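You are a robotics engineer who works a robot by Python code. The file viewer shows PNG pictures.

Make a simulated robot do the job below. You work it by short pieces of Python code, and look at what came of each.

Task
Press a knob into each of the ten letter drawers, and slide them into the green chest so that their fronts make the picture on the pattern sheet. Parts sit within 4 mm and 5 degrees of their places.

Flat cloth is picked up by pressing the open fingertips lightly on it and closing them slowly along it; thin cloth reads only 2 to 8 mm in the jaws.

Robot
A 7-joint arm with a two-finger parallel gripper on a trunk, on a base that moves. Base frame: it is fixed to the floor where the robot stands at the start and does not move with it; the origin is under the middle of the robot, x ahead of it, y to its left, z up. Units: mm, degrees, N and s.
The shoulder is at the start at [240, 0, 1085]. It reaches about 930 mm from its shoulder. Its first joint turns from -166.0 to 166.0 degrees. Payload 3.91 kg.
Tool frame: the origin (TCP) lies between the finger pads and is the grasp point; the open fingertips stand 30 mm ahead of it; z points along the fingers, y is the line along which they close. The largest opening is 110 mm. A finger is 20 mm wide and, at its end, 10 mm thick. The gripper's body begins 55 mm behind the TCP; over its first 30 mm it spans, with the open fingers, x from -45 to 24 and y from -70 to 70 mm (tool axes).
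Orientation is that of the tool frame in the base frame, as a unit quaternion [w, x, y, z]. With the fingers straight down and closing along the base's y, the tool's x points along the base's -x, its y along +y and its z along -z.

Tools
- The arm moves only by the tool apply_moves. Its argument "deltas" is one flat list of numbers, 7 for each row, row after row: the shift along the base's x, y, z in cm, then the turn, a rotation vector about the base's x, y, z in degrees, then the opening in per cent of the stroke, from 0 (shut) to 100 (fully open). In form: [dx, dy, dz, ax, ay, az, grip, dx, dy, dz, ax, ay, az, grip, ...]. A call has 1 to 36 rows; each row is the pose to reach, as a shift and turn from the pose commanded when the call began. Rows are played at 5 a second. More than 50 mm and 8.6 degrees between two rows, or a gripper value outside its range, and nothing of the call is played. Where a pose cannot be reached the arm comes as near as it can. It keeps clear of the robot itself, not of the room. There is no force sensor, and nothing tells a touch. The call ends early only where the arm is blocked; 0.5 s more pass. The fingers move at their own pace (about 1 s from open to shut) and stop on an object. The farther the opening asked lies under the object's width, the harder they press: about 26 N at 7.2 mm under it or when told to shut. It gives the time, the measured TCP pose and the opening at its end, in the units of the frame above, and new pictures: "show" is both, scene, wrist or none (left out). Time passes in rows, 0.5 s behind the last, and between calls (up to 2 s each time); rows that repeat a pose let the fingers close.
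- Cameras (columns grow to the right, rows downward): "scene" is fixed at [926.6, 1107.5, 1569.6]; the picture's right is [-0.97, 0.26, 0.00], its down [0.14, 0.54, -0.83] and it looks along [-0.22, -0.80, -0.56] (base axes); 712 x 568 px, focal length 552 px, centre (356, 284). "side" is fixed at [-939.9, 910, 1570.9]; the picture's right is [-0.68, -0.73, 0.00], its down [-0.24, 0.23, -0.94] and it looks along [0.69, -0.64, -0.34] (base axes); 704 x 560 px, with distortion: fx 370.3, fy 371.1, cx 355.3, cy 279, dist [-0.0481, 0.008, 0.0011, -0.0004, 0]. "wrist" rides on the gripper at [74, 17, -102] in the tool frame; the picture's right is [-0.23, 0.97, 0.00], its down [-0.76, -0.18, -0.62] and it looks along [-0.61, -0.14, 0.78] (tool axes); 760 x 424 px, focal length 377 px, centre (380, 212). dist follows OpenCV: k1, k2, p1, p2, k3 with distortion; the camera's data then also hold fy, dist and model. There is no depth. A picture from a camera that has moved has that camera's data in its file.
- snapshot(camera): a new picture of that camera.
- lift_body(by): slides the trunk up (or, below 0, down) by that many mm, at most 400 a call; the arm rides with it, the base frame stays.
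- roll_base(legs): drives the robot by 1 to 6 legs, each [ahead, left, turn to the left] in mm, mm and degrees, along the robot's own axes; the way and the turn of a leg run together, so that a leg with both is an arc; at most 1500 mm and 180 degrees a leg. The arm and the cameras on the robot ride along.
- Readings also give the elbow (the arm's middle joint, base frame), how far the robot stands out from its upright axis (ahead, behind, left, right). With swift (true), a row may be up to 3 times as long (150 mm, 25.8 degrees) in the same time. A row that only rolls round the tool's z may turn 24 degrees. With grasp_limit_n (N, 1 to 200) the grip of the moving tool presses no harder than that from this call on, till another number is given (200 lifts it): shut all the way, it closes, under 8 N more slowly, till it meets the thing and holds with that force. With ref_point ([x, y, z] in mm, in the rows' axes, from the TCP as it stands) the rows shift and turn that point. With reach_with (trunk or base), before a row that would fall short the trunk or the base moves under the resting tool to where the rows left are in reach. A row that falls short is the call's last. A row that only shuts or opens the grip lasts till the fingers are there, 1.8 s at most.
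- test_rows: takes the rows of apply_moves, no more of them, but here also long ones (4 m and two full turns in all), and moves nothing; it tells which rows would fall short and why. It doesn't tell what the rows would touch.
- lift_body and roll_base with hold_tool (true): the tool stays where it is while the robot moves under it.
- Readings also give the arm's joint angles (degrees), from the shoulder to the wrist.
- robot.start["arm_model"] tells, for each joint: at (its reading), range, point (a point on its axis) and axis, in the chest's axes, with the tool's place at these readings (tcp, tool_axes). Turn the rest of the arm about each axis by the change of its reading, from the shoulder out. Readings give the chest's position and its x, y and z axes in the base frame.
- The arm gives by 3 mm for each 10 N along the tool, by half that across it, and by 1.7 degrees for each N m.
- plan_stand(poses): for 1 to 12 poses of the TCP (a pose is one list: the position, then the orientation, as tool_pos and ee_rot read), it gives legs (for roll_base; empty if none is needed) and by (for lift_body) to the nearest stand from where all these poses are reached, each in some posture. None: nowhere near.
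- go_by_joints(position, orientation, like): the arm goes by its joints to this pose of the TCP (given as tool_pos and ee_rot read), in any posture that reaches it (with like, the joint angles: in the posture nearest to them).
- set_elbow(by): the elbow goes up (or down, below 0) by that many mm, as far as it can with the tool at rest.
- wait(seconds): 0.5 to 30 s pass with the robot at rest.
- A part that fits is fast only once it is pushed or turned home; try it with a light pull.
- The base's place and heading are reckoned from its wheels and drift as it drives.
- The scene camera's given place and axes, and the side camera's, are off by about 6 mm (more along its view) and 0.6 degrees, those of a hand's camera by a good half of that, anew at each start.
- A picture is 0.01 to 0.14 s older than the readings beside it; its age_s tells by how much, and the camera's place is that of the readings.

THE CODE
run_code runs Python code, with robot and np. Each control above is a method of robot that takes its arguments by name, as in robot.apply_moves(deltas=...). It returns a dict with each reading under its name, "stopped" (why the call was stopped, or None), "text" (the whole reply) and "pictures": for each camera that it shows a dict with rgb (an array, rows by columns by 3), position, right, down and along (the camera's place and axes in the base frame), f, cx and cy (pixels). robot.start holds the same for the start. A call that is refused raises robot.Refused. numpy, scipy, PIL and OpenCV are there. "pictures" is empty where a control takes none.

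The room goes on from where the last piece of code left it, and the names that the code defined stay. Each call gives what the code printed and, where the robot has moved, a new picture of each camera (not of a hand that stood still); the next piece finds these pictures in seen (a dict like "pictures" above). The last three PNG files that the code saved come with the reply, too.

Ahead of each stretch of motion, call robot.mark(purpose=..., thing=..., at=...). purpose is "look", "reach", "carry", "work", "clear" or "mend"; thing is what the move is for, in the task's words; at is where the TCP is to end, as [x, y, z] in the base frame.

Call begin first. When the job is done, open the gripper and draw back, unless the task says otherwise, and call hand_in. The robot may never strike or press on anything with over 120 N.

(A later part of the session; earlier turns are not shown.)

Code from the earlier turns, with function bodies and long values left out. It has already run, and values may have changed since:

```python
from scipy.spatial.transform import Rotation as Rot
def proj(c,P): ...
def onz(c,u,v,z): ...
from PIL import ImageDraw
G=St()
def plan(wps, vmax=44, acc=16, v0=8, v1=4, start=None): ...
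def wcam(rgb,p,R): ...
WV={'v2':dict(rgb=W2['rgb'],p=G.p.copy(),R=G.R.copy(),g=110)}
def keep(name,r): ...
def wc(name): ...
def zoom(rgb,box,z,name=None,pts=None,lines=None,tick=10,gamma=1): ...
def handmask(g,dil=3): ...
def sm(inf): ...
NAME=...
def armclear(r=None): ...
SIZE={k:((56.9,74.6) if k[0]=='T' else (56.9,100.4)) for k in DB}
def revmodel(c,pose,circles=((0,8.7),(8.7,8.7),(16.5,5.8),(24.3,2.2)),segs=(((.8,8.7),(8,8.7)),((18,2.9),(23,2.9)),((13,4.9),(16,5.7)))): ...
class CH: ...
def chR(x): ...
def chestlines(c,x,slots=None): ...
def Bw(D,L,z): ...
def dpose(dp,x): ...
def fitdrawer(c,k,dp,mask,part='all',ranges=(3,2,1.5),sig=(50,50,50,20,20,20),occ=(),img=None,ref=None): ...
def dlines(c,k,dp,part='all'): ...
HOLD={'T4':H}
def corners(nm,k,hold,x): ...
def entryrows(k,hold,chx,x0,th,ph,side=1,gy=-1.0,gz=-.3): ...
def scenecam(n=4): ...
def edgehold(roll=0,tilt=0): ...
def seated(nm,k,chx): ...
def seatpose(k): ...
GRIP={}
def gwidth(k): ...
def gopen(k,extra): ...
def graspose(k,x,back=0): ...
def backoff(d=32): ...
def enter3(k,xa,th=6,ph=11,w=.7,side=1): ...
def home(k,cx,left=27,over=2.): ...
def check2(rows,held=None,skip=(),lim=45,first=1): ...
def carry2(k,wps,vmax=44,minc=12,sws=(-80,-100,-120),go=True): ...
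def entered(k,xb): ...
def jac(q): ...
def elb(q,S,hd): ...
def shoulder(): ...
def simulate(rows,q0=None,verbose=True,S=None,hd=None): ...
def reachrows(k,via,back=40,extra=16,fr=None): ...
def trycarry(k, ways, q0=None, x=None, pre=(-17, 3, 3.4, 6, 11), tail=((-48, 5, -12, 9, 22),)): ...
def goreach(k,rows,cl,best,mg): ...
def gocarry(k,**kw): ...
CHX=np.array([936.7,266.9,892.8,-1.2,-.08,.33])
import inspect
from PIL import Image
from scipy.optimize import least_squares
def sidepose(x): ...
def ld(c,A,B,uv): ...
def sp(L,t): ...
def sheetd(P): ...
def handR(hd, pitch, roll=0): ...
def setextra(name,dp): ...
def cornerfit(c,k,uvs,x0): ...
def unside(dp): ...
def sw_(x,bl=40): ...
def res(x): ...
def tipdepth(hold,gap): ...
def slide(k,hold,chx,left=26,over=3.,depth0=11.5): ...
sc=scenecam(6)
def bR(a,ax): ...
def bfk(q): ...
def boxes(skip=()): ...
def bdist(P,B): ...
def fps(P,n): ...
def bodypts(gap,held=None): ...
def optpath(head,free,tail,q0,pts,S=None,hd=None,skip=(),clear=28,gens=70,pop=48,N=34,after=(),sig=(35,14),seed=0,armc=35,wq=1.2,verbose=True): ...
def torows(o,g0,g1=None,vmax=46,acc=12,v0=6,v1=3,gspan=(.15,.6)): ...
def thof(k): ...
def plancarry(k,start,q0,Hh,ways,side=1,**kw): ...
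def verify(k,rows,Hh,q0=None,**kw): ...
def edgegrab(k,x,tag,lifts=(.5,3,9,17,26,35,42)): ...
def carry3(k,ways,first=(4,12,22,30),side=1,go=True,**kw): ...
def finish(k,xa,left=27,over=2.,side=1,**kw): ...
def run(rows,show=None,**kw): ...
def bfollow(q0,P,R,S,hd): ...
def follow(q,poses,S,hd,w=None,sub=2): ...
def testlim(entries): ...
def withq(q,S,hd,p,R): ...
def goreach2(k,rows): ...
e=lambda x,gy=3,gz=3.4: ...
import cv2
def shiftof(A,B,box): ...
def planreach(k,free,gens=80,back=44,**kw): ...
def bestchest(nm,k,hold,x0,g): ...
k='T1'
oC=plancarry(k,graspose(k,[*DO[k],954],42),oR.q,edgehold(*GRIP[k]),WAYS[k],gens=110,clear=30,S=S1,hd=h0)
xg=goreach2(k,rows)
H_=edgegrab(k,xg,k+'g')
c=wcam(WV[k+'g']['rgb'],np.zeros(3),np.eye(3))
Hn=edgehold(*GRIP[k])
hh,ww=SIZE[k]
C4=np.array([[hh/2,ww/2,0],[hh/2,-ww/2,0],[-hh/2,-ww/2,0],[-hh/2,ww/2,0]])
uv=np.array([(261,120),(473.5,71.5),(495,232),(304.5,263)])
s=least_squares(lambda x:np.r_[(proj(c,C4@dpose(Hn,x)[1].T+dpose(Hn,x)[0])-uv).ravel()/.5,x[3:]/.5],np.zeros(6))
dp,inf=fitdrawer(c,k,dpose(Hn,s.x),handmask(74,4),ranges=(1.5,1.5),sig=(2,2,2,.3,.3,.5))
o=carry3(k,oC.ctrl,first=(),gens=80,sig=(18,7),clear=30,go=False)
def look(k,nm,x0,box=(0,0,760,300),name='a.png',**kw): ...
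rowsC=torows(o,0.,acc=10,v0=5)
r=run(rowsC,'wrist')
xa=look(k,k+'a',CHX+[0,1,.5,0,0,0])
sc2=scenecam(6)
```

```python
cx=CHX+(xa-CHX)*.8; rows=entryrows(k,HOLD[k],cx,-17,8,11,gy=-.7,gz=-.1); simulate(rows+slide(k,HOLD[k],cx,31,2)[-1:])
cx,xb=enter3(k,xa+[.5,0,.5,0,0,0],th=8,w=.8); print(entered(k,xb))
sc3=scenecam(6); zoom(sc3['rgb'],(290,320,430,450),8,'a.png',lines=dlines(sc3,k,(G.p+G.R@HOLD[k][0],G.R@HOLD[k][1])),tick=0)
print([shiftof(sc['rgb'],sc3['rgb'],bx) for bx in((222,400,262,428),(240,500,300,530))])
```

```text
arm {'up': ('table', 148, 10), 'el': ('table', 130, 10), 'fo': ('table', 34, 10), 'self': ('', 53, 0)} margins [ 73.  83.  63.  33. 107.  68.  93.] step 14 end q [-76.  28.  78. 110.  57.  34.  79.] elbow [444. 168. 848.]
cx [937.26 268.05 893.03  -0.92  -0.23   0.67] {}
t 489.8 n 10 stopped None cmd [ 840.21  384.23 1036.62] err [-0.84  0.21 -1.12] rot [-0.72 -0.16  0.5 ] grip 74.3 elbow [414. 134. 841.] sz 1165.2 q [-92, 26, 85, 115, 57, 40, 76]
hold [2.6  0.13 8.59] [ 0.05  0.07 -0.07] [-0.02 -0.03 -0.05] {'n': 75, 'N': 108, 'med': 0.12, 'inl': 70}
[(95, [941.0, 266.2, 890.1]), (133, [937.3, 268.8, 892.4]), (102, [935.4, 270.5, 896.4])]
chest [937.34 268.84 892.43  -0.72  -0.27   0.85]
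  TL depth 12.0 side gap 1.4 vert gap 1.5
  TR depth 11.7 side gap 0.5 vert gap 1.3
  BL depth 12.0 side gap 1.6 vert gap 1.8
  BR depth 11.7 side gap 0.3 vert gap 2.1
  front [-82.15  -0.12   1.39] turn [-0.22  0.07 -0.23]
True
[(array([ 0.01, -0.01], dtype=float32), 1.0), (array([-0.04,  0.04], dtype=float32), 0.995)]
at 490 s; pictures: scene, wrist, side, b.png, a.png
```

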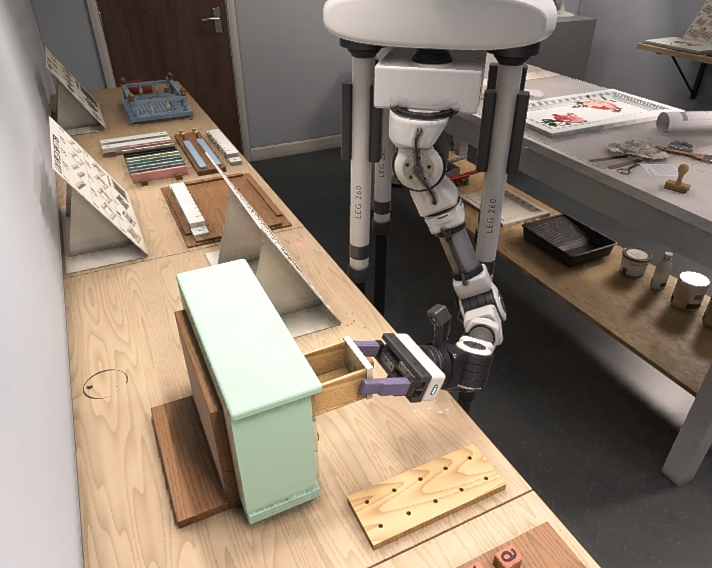

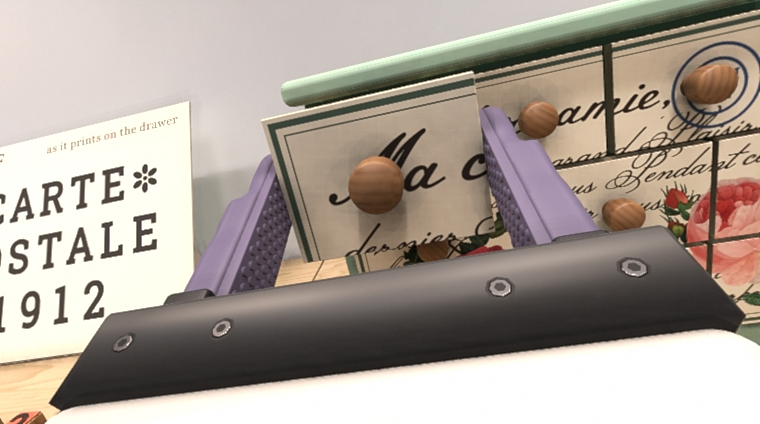

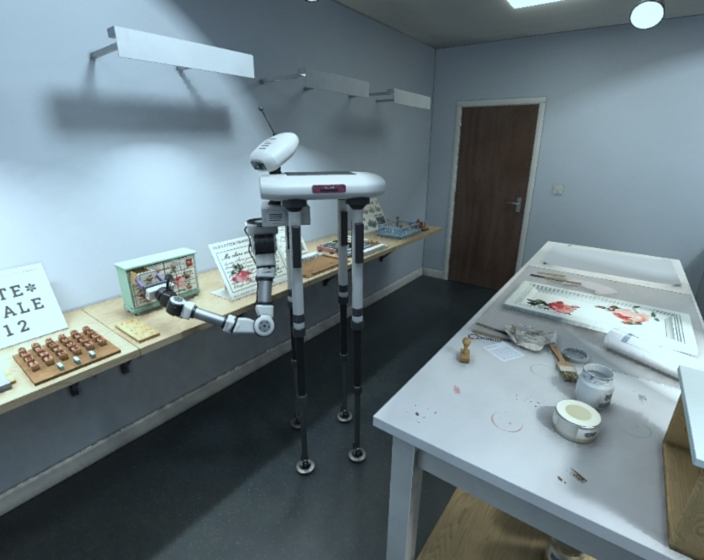

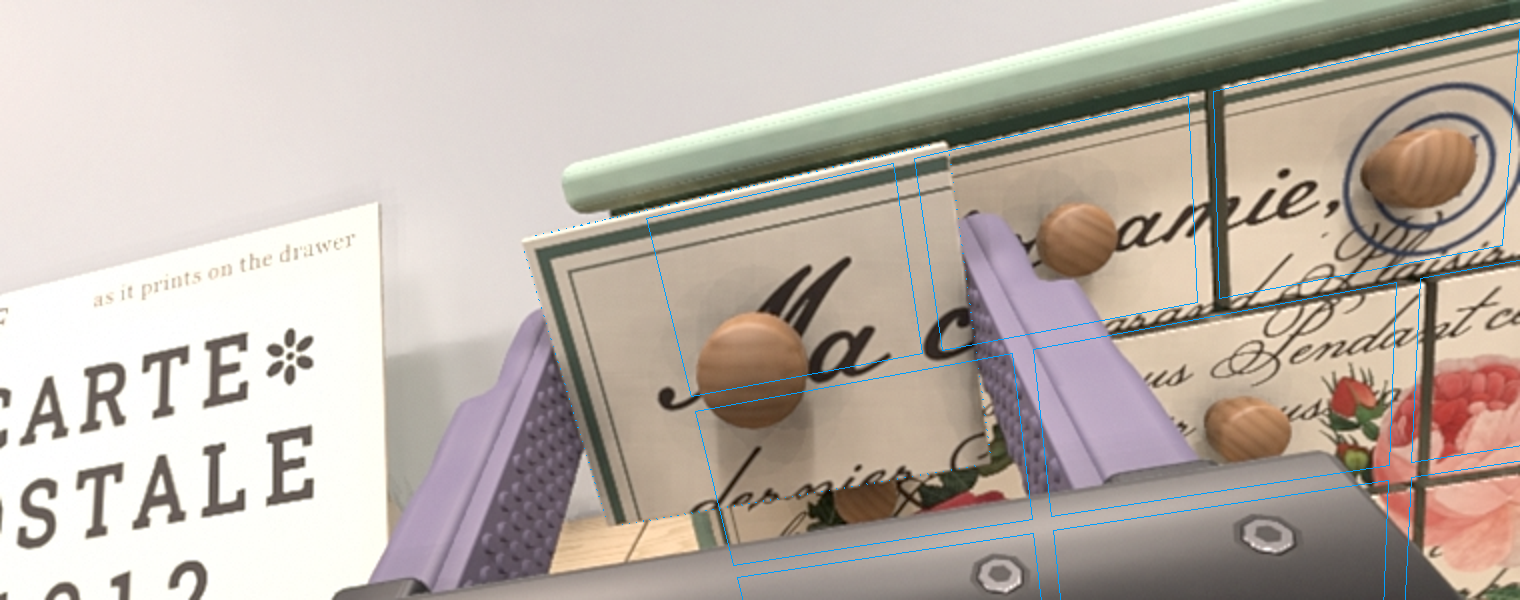

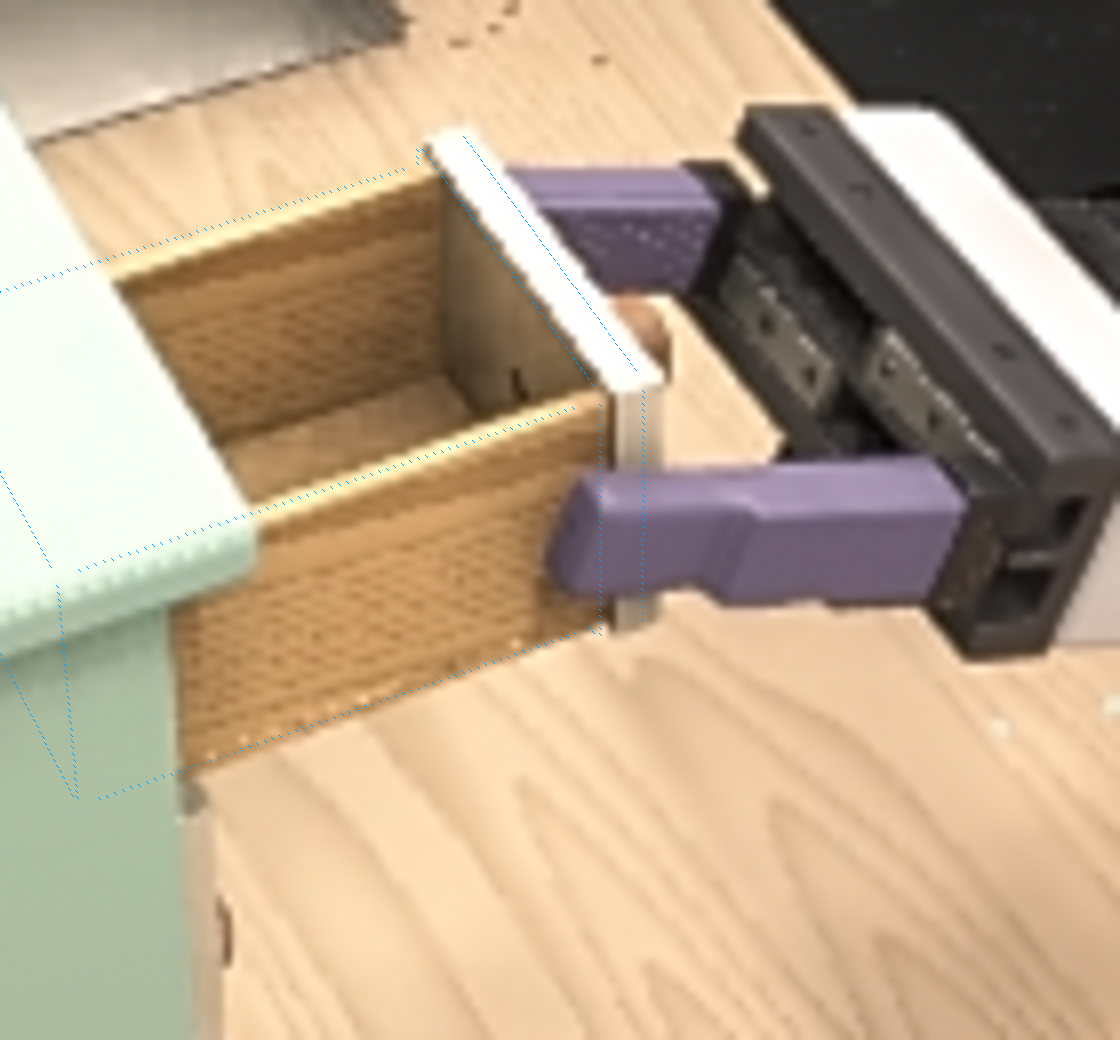

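```python
c2=(cx+xb)/2; print(tipdepth(HOLD[k],56)); home(k,c2,30,2.6)
```

```text
23.900299696980206
19 {'chest': (5, 18), 'in T2': (3, 18)}
t 495.2 n 19 stopped None cmd [ 901.27  383.46 1036.75] err [-2.05 -0.05  1.65] rot [-0.23 -0.48 -0.09] grip 56.7 elbow [442. 167. 846.] sz 1163.5 q [-77, 27, 78, 111, 57, 34, 80]
Traceback (most recent call last):
  File "code144", line 6, in home
    return seated(k+'p',k,cx+[over,0,0,0,0,0])
  File "code140", line 17, in seated
    v=WV[nm]; INS[k]=seatpose(k); x=seechest(nm,x0=chx,g=v['g'],fronts=False,name=None)
                                    ~~~~~~~~^^^^^^^^^^^^^^^^^^^^^^^^^^^^^^^^^^^^^^^^^^^
  File "code110", line 23, in seechest
    x,inf=edgefit(c['rgb'],build(x0,False),x0,prior=pr,ranges=ranges,mask=mk,minmag=4); print('first',x,sm(inf))
                           ~~~~~^^^^^^^^^^
  File "code110", line 15, in build
    A=np.vstack(A);B=np.vstack(B);pol=np.array(pol,float); P=A@chR(xc).T+xc[:3]
ValueError: need at least one array to concatenate
at 495 s; pictures: scene, wrist, side
```

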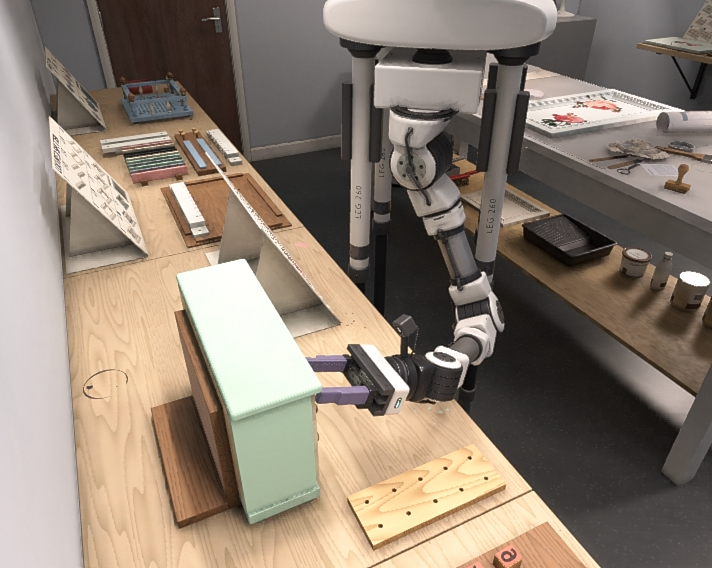

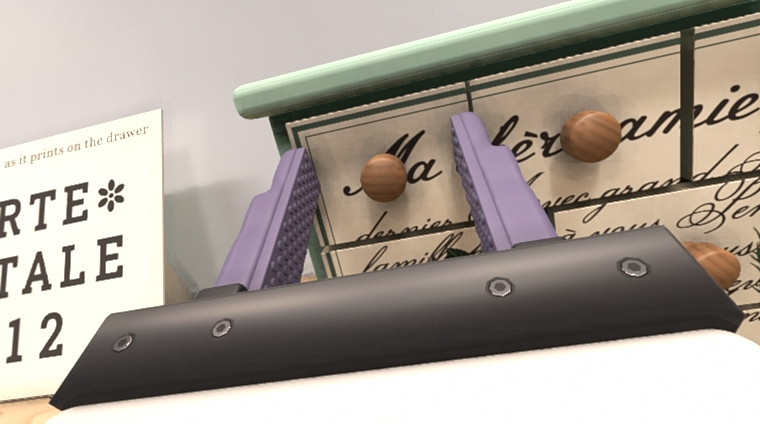

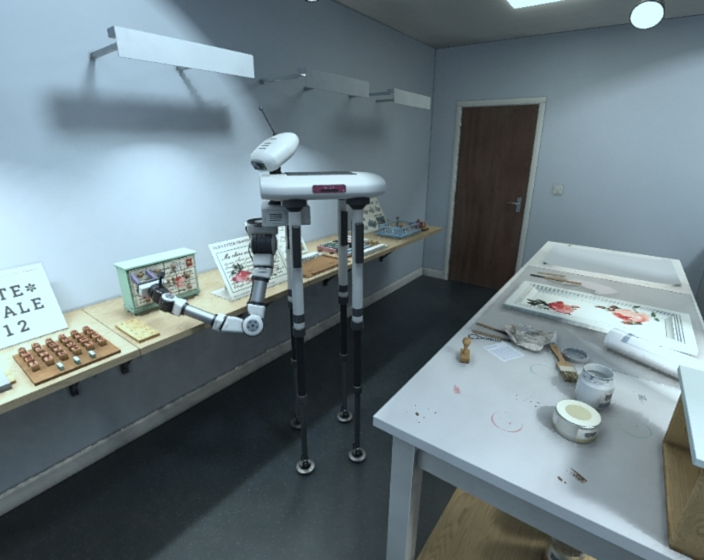

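```python
bo=backoff(36); pe=np.array([775,325,1040.]); Re=handR(-8,-8)
rows=plan([(bo[0],G.R,G.g,20),(pe,Re,100)],vmax=30,acc=9,v0=6,v1=3)
gl=G.g; rr=[]
for p_,R_,g_ in rows:
    g_=gl if g_-gl<4 else (100. if g_>95 else g_); gl=g_; rr.append((p_,R_,g_))
rows=rr; cl=check2(rows,first=2); print(len(rows),cl,[round(r_[2]) for r_ in rows]); Q,best,mg=simulate(rows)
assert min(v[0] for v in cl.values())>10 and min(v[1] for v in best.values())>20 and mg.min()>5
robot.mark(purpose='clear',thing='drawer '+NAME[k],at=Bw(*pe).tolist())
r=run(rows,'wrist'); keep('END',r)
imgs=[np.asarray(robot.snapshot(camera='wrist')['pictures']['wrist']['rgb']).astype(float) for i in range(5)]; WV['END']['rgb']=np.mean(imgs,0)
zoom(WV['END']['rgb'],(140,0,700,300),2.7,'a.png',tick=0)
```

```text
9 {'table': (43, 2), 'chest': (33, 2), 'in M1': (40, 2), 'in T2': (28, 2), 'in T1': (21, 2)} [51, 51, 56, 67, 79, 88, 95, 95, 100]
 arm {'up': ('table', 150, 0), 'el': ('table', 133, 0), 'fo': ('table', 35, 0), 'self': ('', -1, 8)} margins [ 56.  86.  52.  20. 103.  67.  93.] step 7 end q [-108.   38.   95.  127.   60.   48.   63.] elbow [326. 125. 880.]
Traceback (most recent call last):
  File "code233", line 7, in <module>
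    assert min(v[0] for v in cl.values())>10 and min(v[1] for v in best.values())>20 and mg.min()>5
           ^^^^^^^^^^^^^^^^^^^^^^^^^^^^^^^^^^^^^^^^^^^^^^^^^^^^^^^^^^^^^^^^^^^^^^^^^^^^^^^^^^^^^^^^
AssertionError
at 495 s; pictures: none, as the robot has not moved
```

```python
def retreat(pe,Re):
    rows=plan([(bo[0],G.R,G.g,20),(np.array(pe,float),Re,100)],vmax=30,acc=9,v0=6,v1=3); gl=G.g; rr=[]
    for p_,R_,g_ in rows:
        g_=gl if g_-gl<4 else (100. if g_>94 else g_); gl=g_; rr.append((p_,R_,g_))
    return rr
for pe,Re in(([785,345,1050],handR(-14,-4)),([780,365,1055],handR(-18,-4)),([790,340,1060],handR(-15,0))):
    rows=retreat(pe,Re); print(pe,len(rows),check2(rows,first=2)); simulate(rows)
    c=wcam(None,np.array(pe,float),Re); print(proj(c,[[930,419,1069],[927,114,1069],[930,419,892],[927,114,892]]).round())
```

```text
[785, 345, 1050] 9 {'chest': (35, 2), 'in M1': (42, 2), 'in T2': (29, 2), 'in T1': (22, 2)}
 arm {'up': ('table', 151, 0), 'el': ('table', 134, 0), 'fo': ('table', 36, 0), 'self': ('', 34, 8)} margins [ 67.  80.  61.  26. 106.  63.  93.] step 6 end q [-97.  44.  86. 121.  56.  52.  61.] elbow [329. 177. 905.]
[[211.  99.]
 [654. -33.]
 [306. 292.]
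 [621. 188.]]
[780, 365, 1055] 10 {'table': (44, 2), 'chest': (33, 2), 'in M1': (40, 2), 'in T2': (27, 2), 'in T1': (21, 2)}
 arm {'up': ('table', 150, 0), 'el': ('table', 133, 0), 'fo': ('table', 35, 0), 'self': ('', 44, 9)} margins [ 72.  79.  64.  31. 107.  57.  93.] step 5 end q [-92.  45.  81. 116.  51.  58.  64.] elbow [337. 198. 914.]
[[229. 101.]
 [639. -28.]
 [318. 292.]
 [612. 179.]]
[790, 340, 1060] 10 {'chest': (33, 2), 'in M1': (40, 2), 'in T2': (28, 2), 'in T1': (21, 2)}
 arm {'up': ('table', 150, 0), 'el': ('table', 133, 0), 'fo': ('table', 35, 0), 'self': ('', 38, 9)} margins [ 70.  75.  61.  24. 105.  64.  93.] step 5 end q [-94.  49.  85. 123.  57.  51.  57.] elbow [319. 197. 928.]
[[198. 108.]
 [647. -36.]
 [301. 292.]
 [609. 181.]]
at 495 s; pictures: none, as the robot has not moved
```

```python
pe,Re=np.array([782,362,1045.]),handR(-19,-9); rows=retreat(pe,Re); cl=check2(rows,first=2); print(len(rows),cl); Q,best,mg=simulate(rows)
assert min(v[0] for v in cl.values())>10 and min(v[1] for v in best.values())>20 and mg.min()>5
robot.mark(purpose='clear',thing='drawer '+NAME[k],at=Bw(*pe).tolist())
r=run(rows,'wrist'); keep('END',r)
imgs=[np.asarray(robot.snapshot(camera='wrist')['pictures']['wrist']['rgb']).astype(float) for i in range(5)]; WV['END']['rgb']=np.mean(imgs,0)
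zoom(WV['END']['rgb'],(170,0,700,290),2.8,'a.png',tick=0)
```

```text
10 {'table': (42, 2), 'chest': (31, 2), 'in M1': (38, 2), 'in T2': (25, 2), 'in T1': (20, 2)}
 arm {'up': ('table', 150, 0), 'el': ('table', 133, 0), 'fo': ('table', 35, 0), 'self': ('', 44, 9)} margins [ 72.  84.  65.  33. 107.  55.  93.] step 5 end q [-92.  40.  81. 114.  49.  60.  68.] elbow [353. 183. 893.]
t 497.4 n 10 stopped None cmd [ 782.  362. 1045.] err [ 0.54  0.11 -0.1 ] rot [-0.22  0.11  0.06] grip 110.2 elbow [352. 182. 889.] sz 1164.0 q [-92, 40, 81, 114, 49, 60, 67]
at 497 s; pictures: scene, wrist, side, a.png
```

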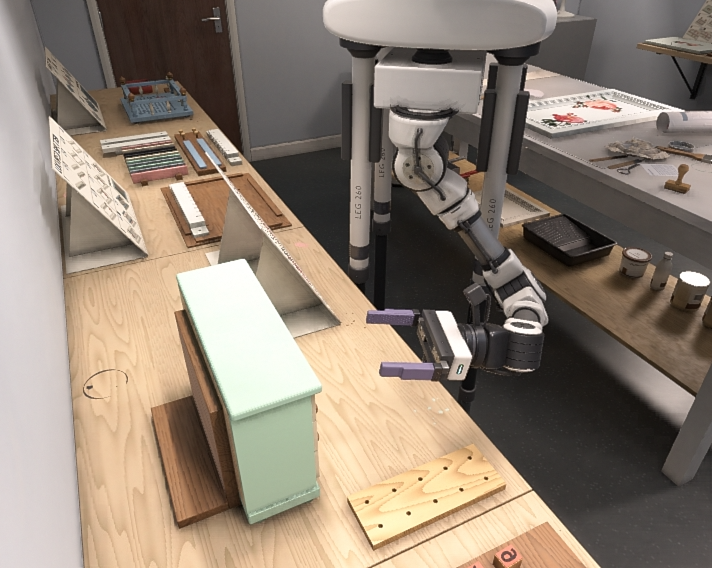

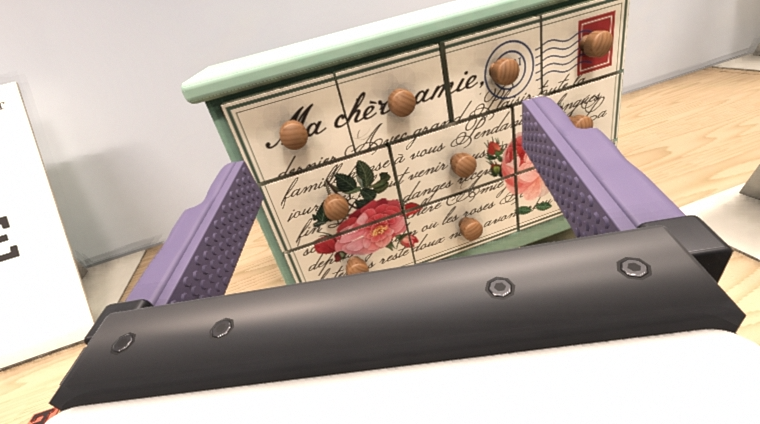

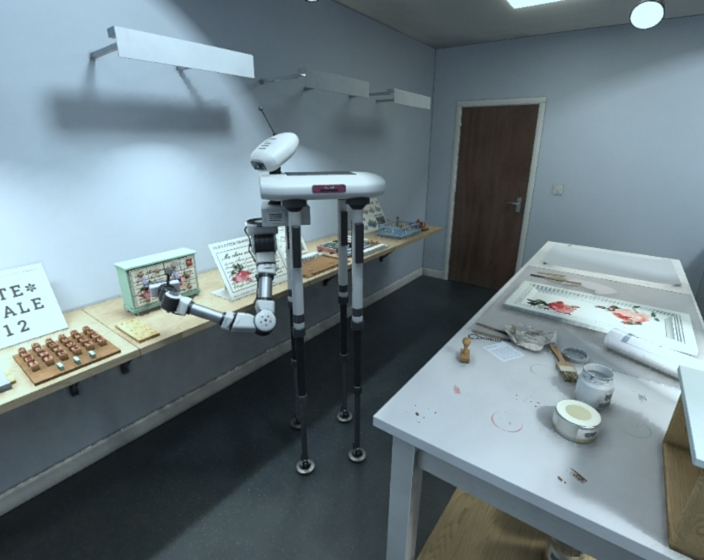

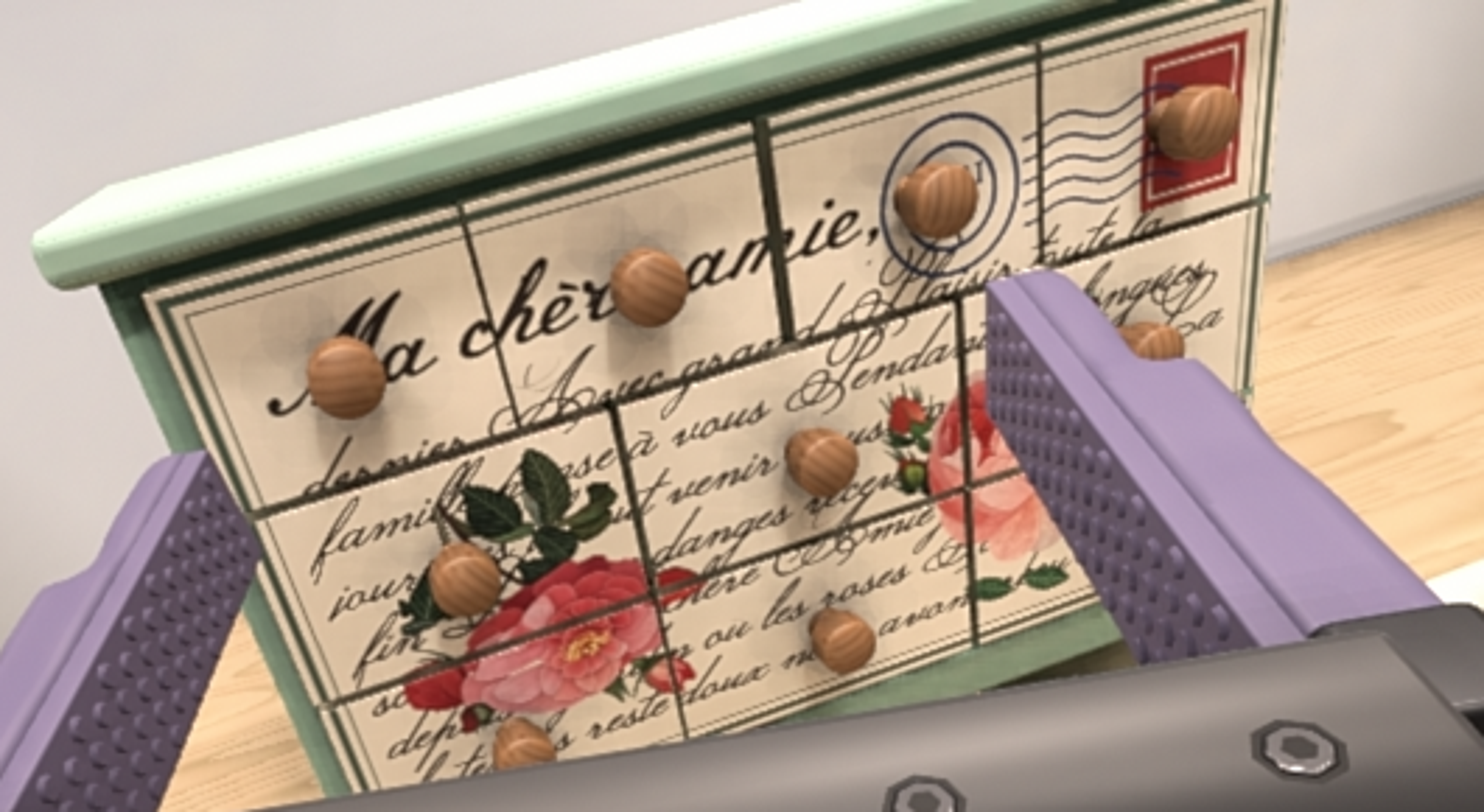

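```python
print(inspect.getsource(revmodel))
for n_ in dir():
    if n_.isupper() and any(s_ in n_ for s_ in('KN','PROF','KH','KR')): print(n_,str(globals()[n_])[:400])
def rectify(c,o,eu,ev,w,h,s=3):
    u,v=np.meshgrid(np.arange(w*s)/s,np.arange(h*s)/s); P=o+u[...,None]*eu+v[...,None]*ev; uv=proj(c,P).astype(np.float32)
    return cv2.remap(np.asarray(c['rgb'],np.float32),uv[...,0],uv[...,1],cv2.INTER_CUBIC).clip(0,255).astype(np.uint8)
Rc=chR(CHX); o=CHX[:3]+Rc@[-8.6,165,190]
A=rectify(wc('END'),o,-Rc[:,1],-Rc[:,2],330,205,2); B_=rectify(wc('V1'),o,-Rc[:,1],-Rc[:,2],330,205,2)
sd=[np.asarray(robot.snapshot(camera='side')['pictures']['side']['rgb']).astype(float) for i in range(6)]
Z=zoom(np.mean(sd,0),(100,225,320,320),6,tick=0,gamma=.9)
im=Image.new('RGB',(1320,410+Z.height)); im.paste(Image.fromarray(A),(0,0)); im.paste(Image.fromarray(B_),(660,0)); im.paste(Z,(0,410)); im.save('a.png')
s0=robot.start['pictures']['side']['rgb']; zoom(s0,(195,225,320,310),9,'b.png',tick=0)
```

```text
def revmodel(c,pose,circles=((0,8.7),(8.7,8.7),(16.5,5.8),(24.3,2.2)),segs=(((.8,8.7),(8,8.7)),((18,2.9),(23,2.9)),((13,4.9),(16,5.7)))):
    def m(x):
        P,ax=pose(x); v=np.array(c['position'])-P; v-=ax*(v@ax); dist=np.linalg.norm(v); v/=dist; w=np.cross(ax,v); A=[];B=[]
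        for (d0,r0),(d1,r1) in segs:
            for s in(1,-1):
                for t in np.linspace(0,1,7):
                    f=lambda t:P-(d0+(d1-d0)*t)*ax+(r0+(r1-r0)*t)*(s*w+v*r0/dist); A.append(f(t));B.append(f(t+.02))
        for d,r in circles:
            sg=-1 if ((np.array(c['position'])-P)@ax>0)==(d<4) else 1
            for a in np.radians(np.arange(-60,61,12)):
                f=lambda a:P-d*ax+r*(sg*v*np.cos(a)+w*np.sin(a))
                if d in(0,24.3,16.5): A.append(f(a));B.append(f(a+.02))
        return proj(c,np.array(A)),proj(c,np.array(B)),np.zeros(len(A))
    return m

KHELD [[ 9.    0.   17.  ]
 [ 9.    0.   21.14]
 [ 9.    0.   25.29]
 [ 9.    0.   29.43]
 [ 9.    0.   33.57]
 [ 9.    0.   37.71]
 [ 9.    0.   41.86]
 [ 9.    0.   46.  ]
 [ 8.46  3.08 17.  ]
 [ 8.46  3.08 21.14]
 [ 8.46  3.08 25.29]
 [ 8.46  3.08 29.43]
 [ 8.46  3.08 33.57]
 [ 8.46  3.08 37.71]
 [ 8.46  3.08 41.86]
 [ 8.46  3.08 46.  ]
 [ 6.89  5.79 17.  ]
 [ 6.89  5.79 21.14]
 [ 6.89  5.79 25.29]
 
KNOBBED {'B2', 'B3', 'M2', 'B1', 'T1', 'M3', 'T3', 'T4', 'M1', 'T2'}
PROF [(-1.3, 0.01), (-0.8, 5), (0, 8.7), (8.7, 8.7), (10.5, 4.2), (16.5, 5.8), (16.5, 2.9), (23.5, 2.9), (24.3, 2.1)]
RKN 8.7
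at 497 s; pictures: a.png, b.png
```

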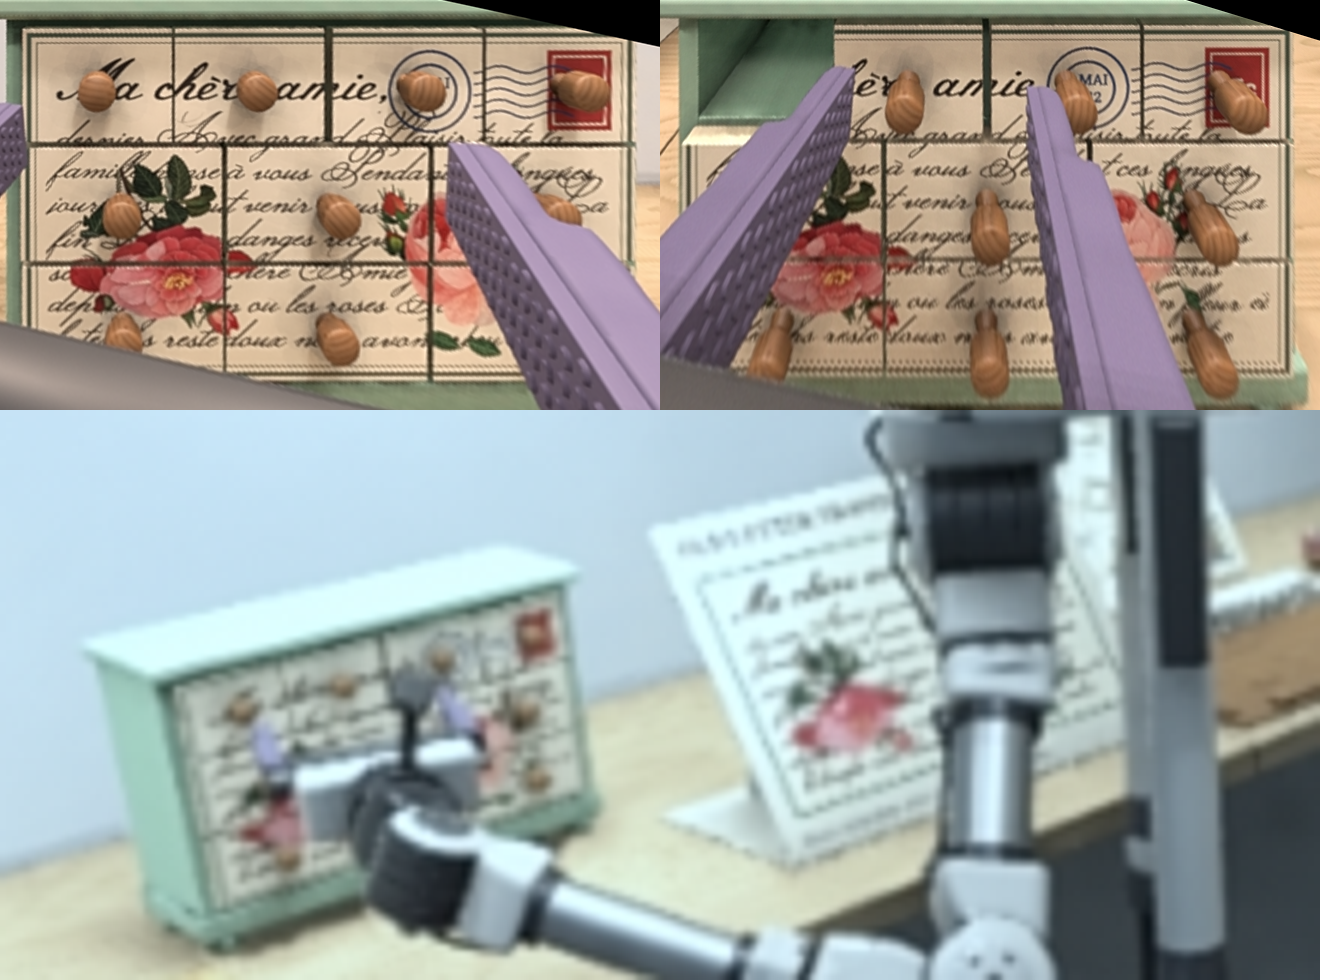

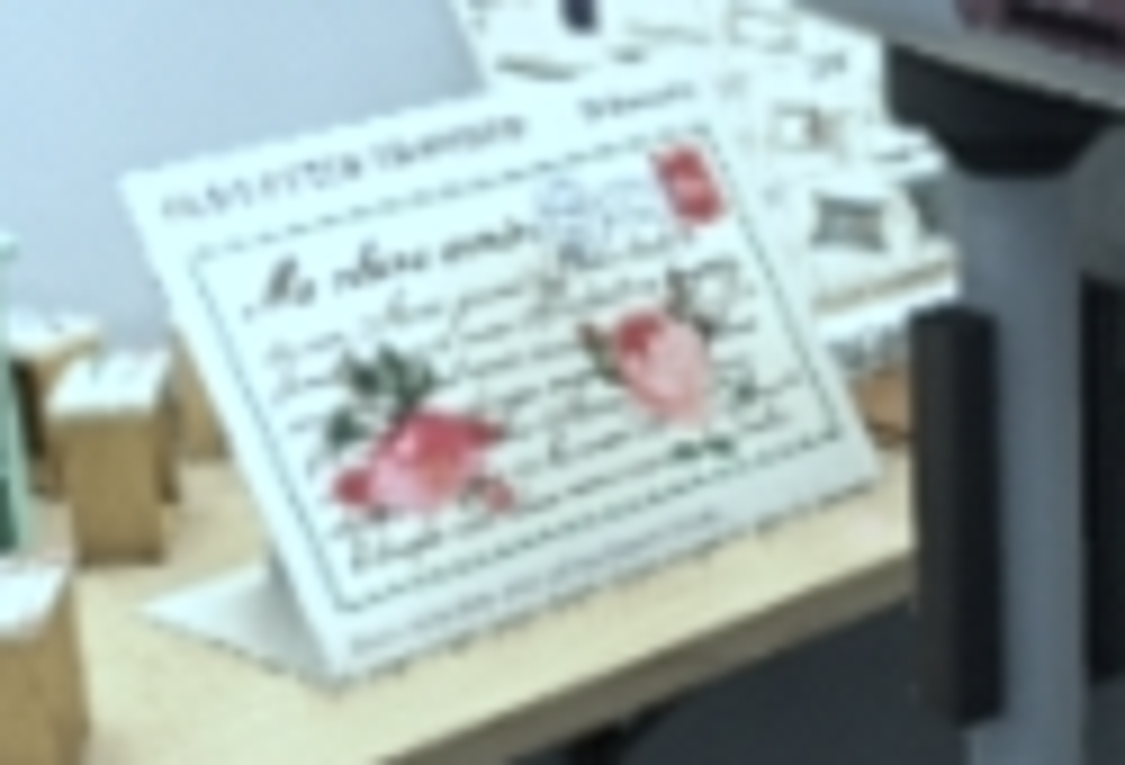

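```python
tiles=[]
for j,nm in(('T1','T1b'),('T2','T2a'),('T3','T3a'),('T4','T4o'),('M1','M1a'),('M2','M2a'),('M3','M3a'),('B1','B1a'),('B2','B2a'),('B3','B3a2')):
    c=wcam(WV[nm]['rgb'],np.zeros(3),np.eye(3)); Hh=HOLD[j]
    Hh,_=fitdrawer(c,j,Hh,handmask(WV[nm]['g'],4),ranges=(3,2,1.5) if j!='T1' else (1.5,),sig=(3,3,3,2,2,2) if j!='T1' else (1,1,1,.2,.2,.2))
    ax=Hh[1][:,2]; P=Hh[0]+16.5*ax; t=np.linspace(0,2*np.pi,49)[:,None]; ring=lambda d,r_:proj(c,P-d*ax+r_*(np.cos(t)*Hh[1][:,0]+np.sin(t)*Hh[1][:,1]))
    u,v=proj(c,P-6*ax).astype(int); im=zoom(c['rgb'],(u-50,v-50,u+50,v+50),3,lines=[np.array([q_,q_+.3]) for R_ in(ring(0,8.7),ring(8.7,8.7),ring(16.5,5.8)) for q_ in R_],tick=0); ImageDraw.Draw(im).text((4,4),j,fill=(255,0,0)); tiles.append(im)
im=Image.new('RGB',(1500,600))
for i,t_ in enumerate(tiles): im.paste(t_,(i%5*300,i//5*300))
im.save('a.png')
sE=scenecam(6); s0=np.asarray(robot.start['pictures']['scene']['rgb']).astype(float)
im=Image.new('RGB',(1424,568)); im.paste(Image.fromarray(s0.astype(np.uint8)),(0,0)); im.paste(Image.fromarray(sE['rgb'].astype(np.uint8)),(712,0)); im.save('b.png')
for nm,bx in(('slab',(222,400,262,428)),('plinth',(240,500,300,530)),('bookend',(160,490,235,530)),('tray',(345,490,400,550)),('sheet',(235,200,290,260)),('sheet2',(45,115,100,200))): 
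    try: print(nm,shiftof(s0,sE['rgb'],bx))
    except Exception as e: print(nm,'no match')
```

```text
slab (array([-0.73,  0.46], dtype=float32), 0.994)
plinth (array([-0.63,  0.41], dtype=float32), 0.991)
bookend (array([0.21, 0.04], dtype=float32), 0.978)
tray (array([-0.26, -0.53], dtype=float32), 0.747)
sheet (array([-0.1 ,  0.04], dtype=float32), 0.993)
sheet2 (array([-0.03,  0.01], dtype=float32), 1.0)
at 497 s; pictures: a.png, b.png
```

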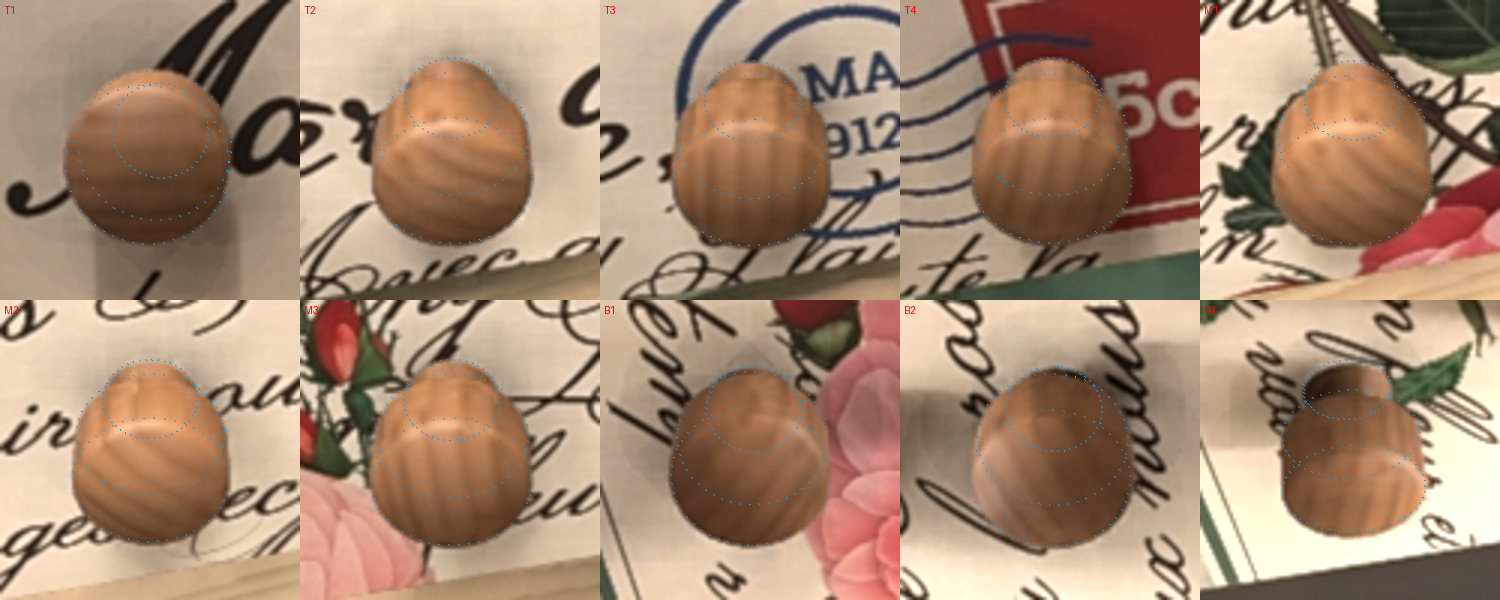

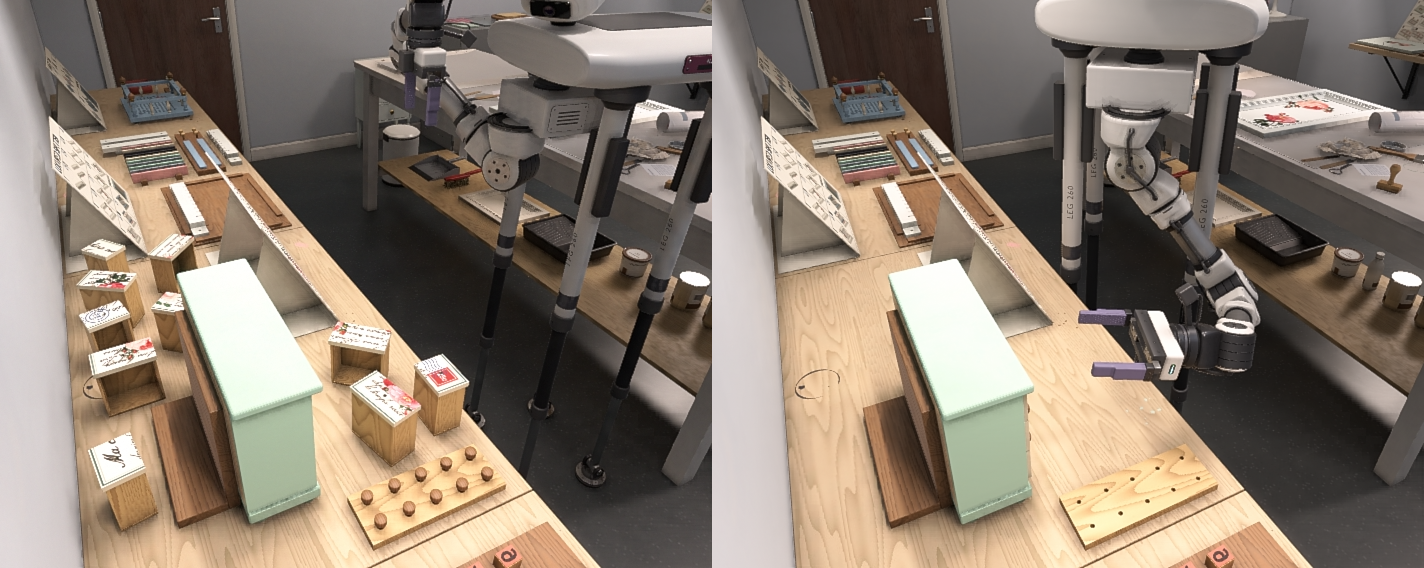

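Request:
hand_in()

```text
Handed in.
```

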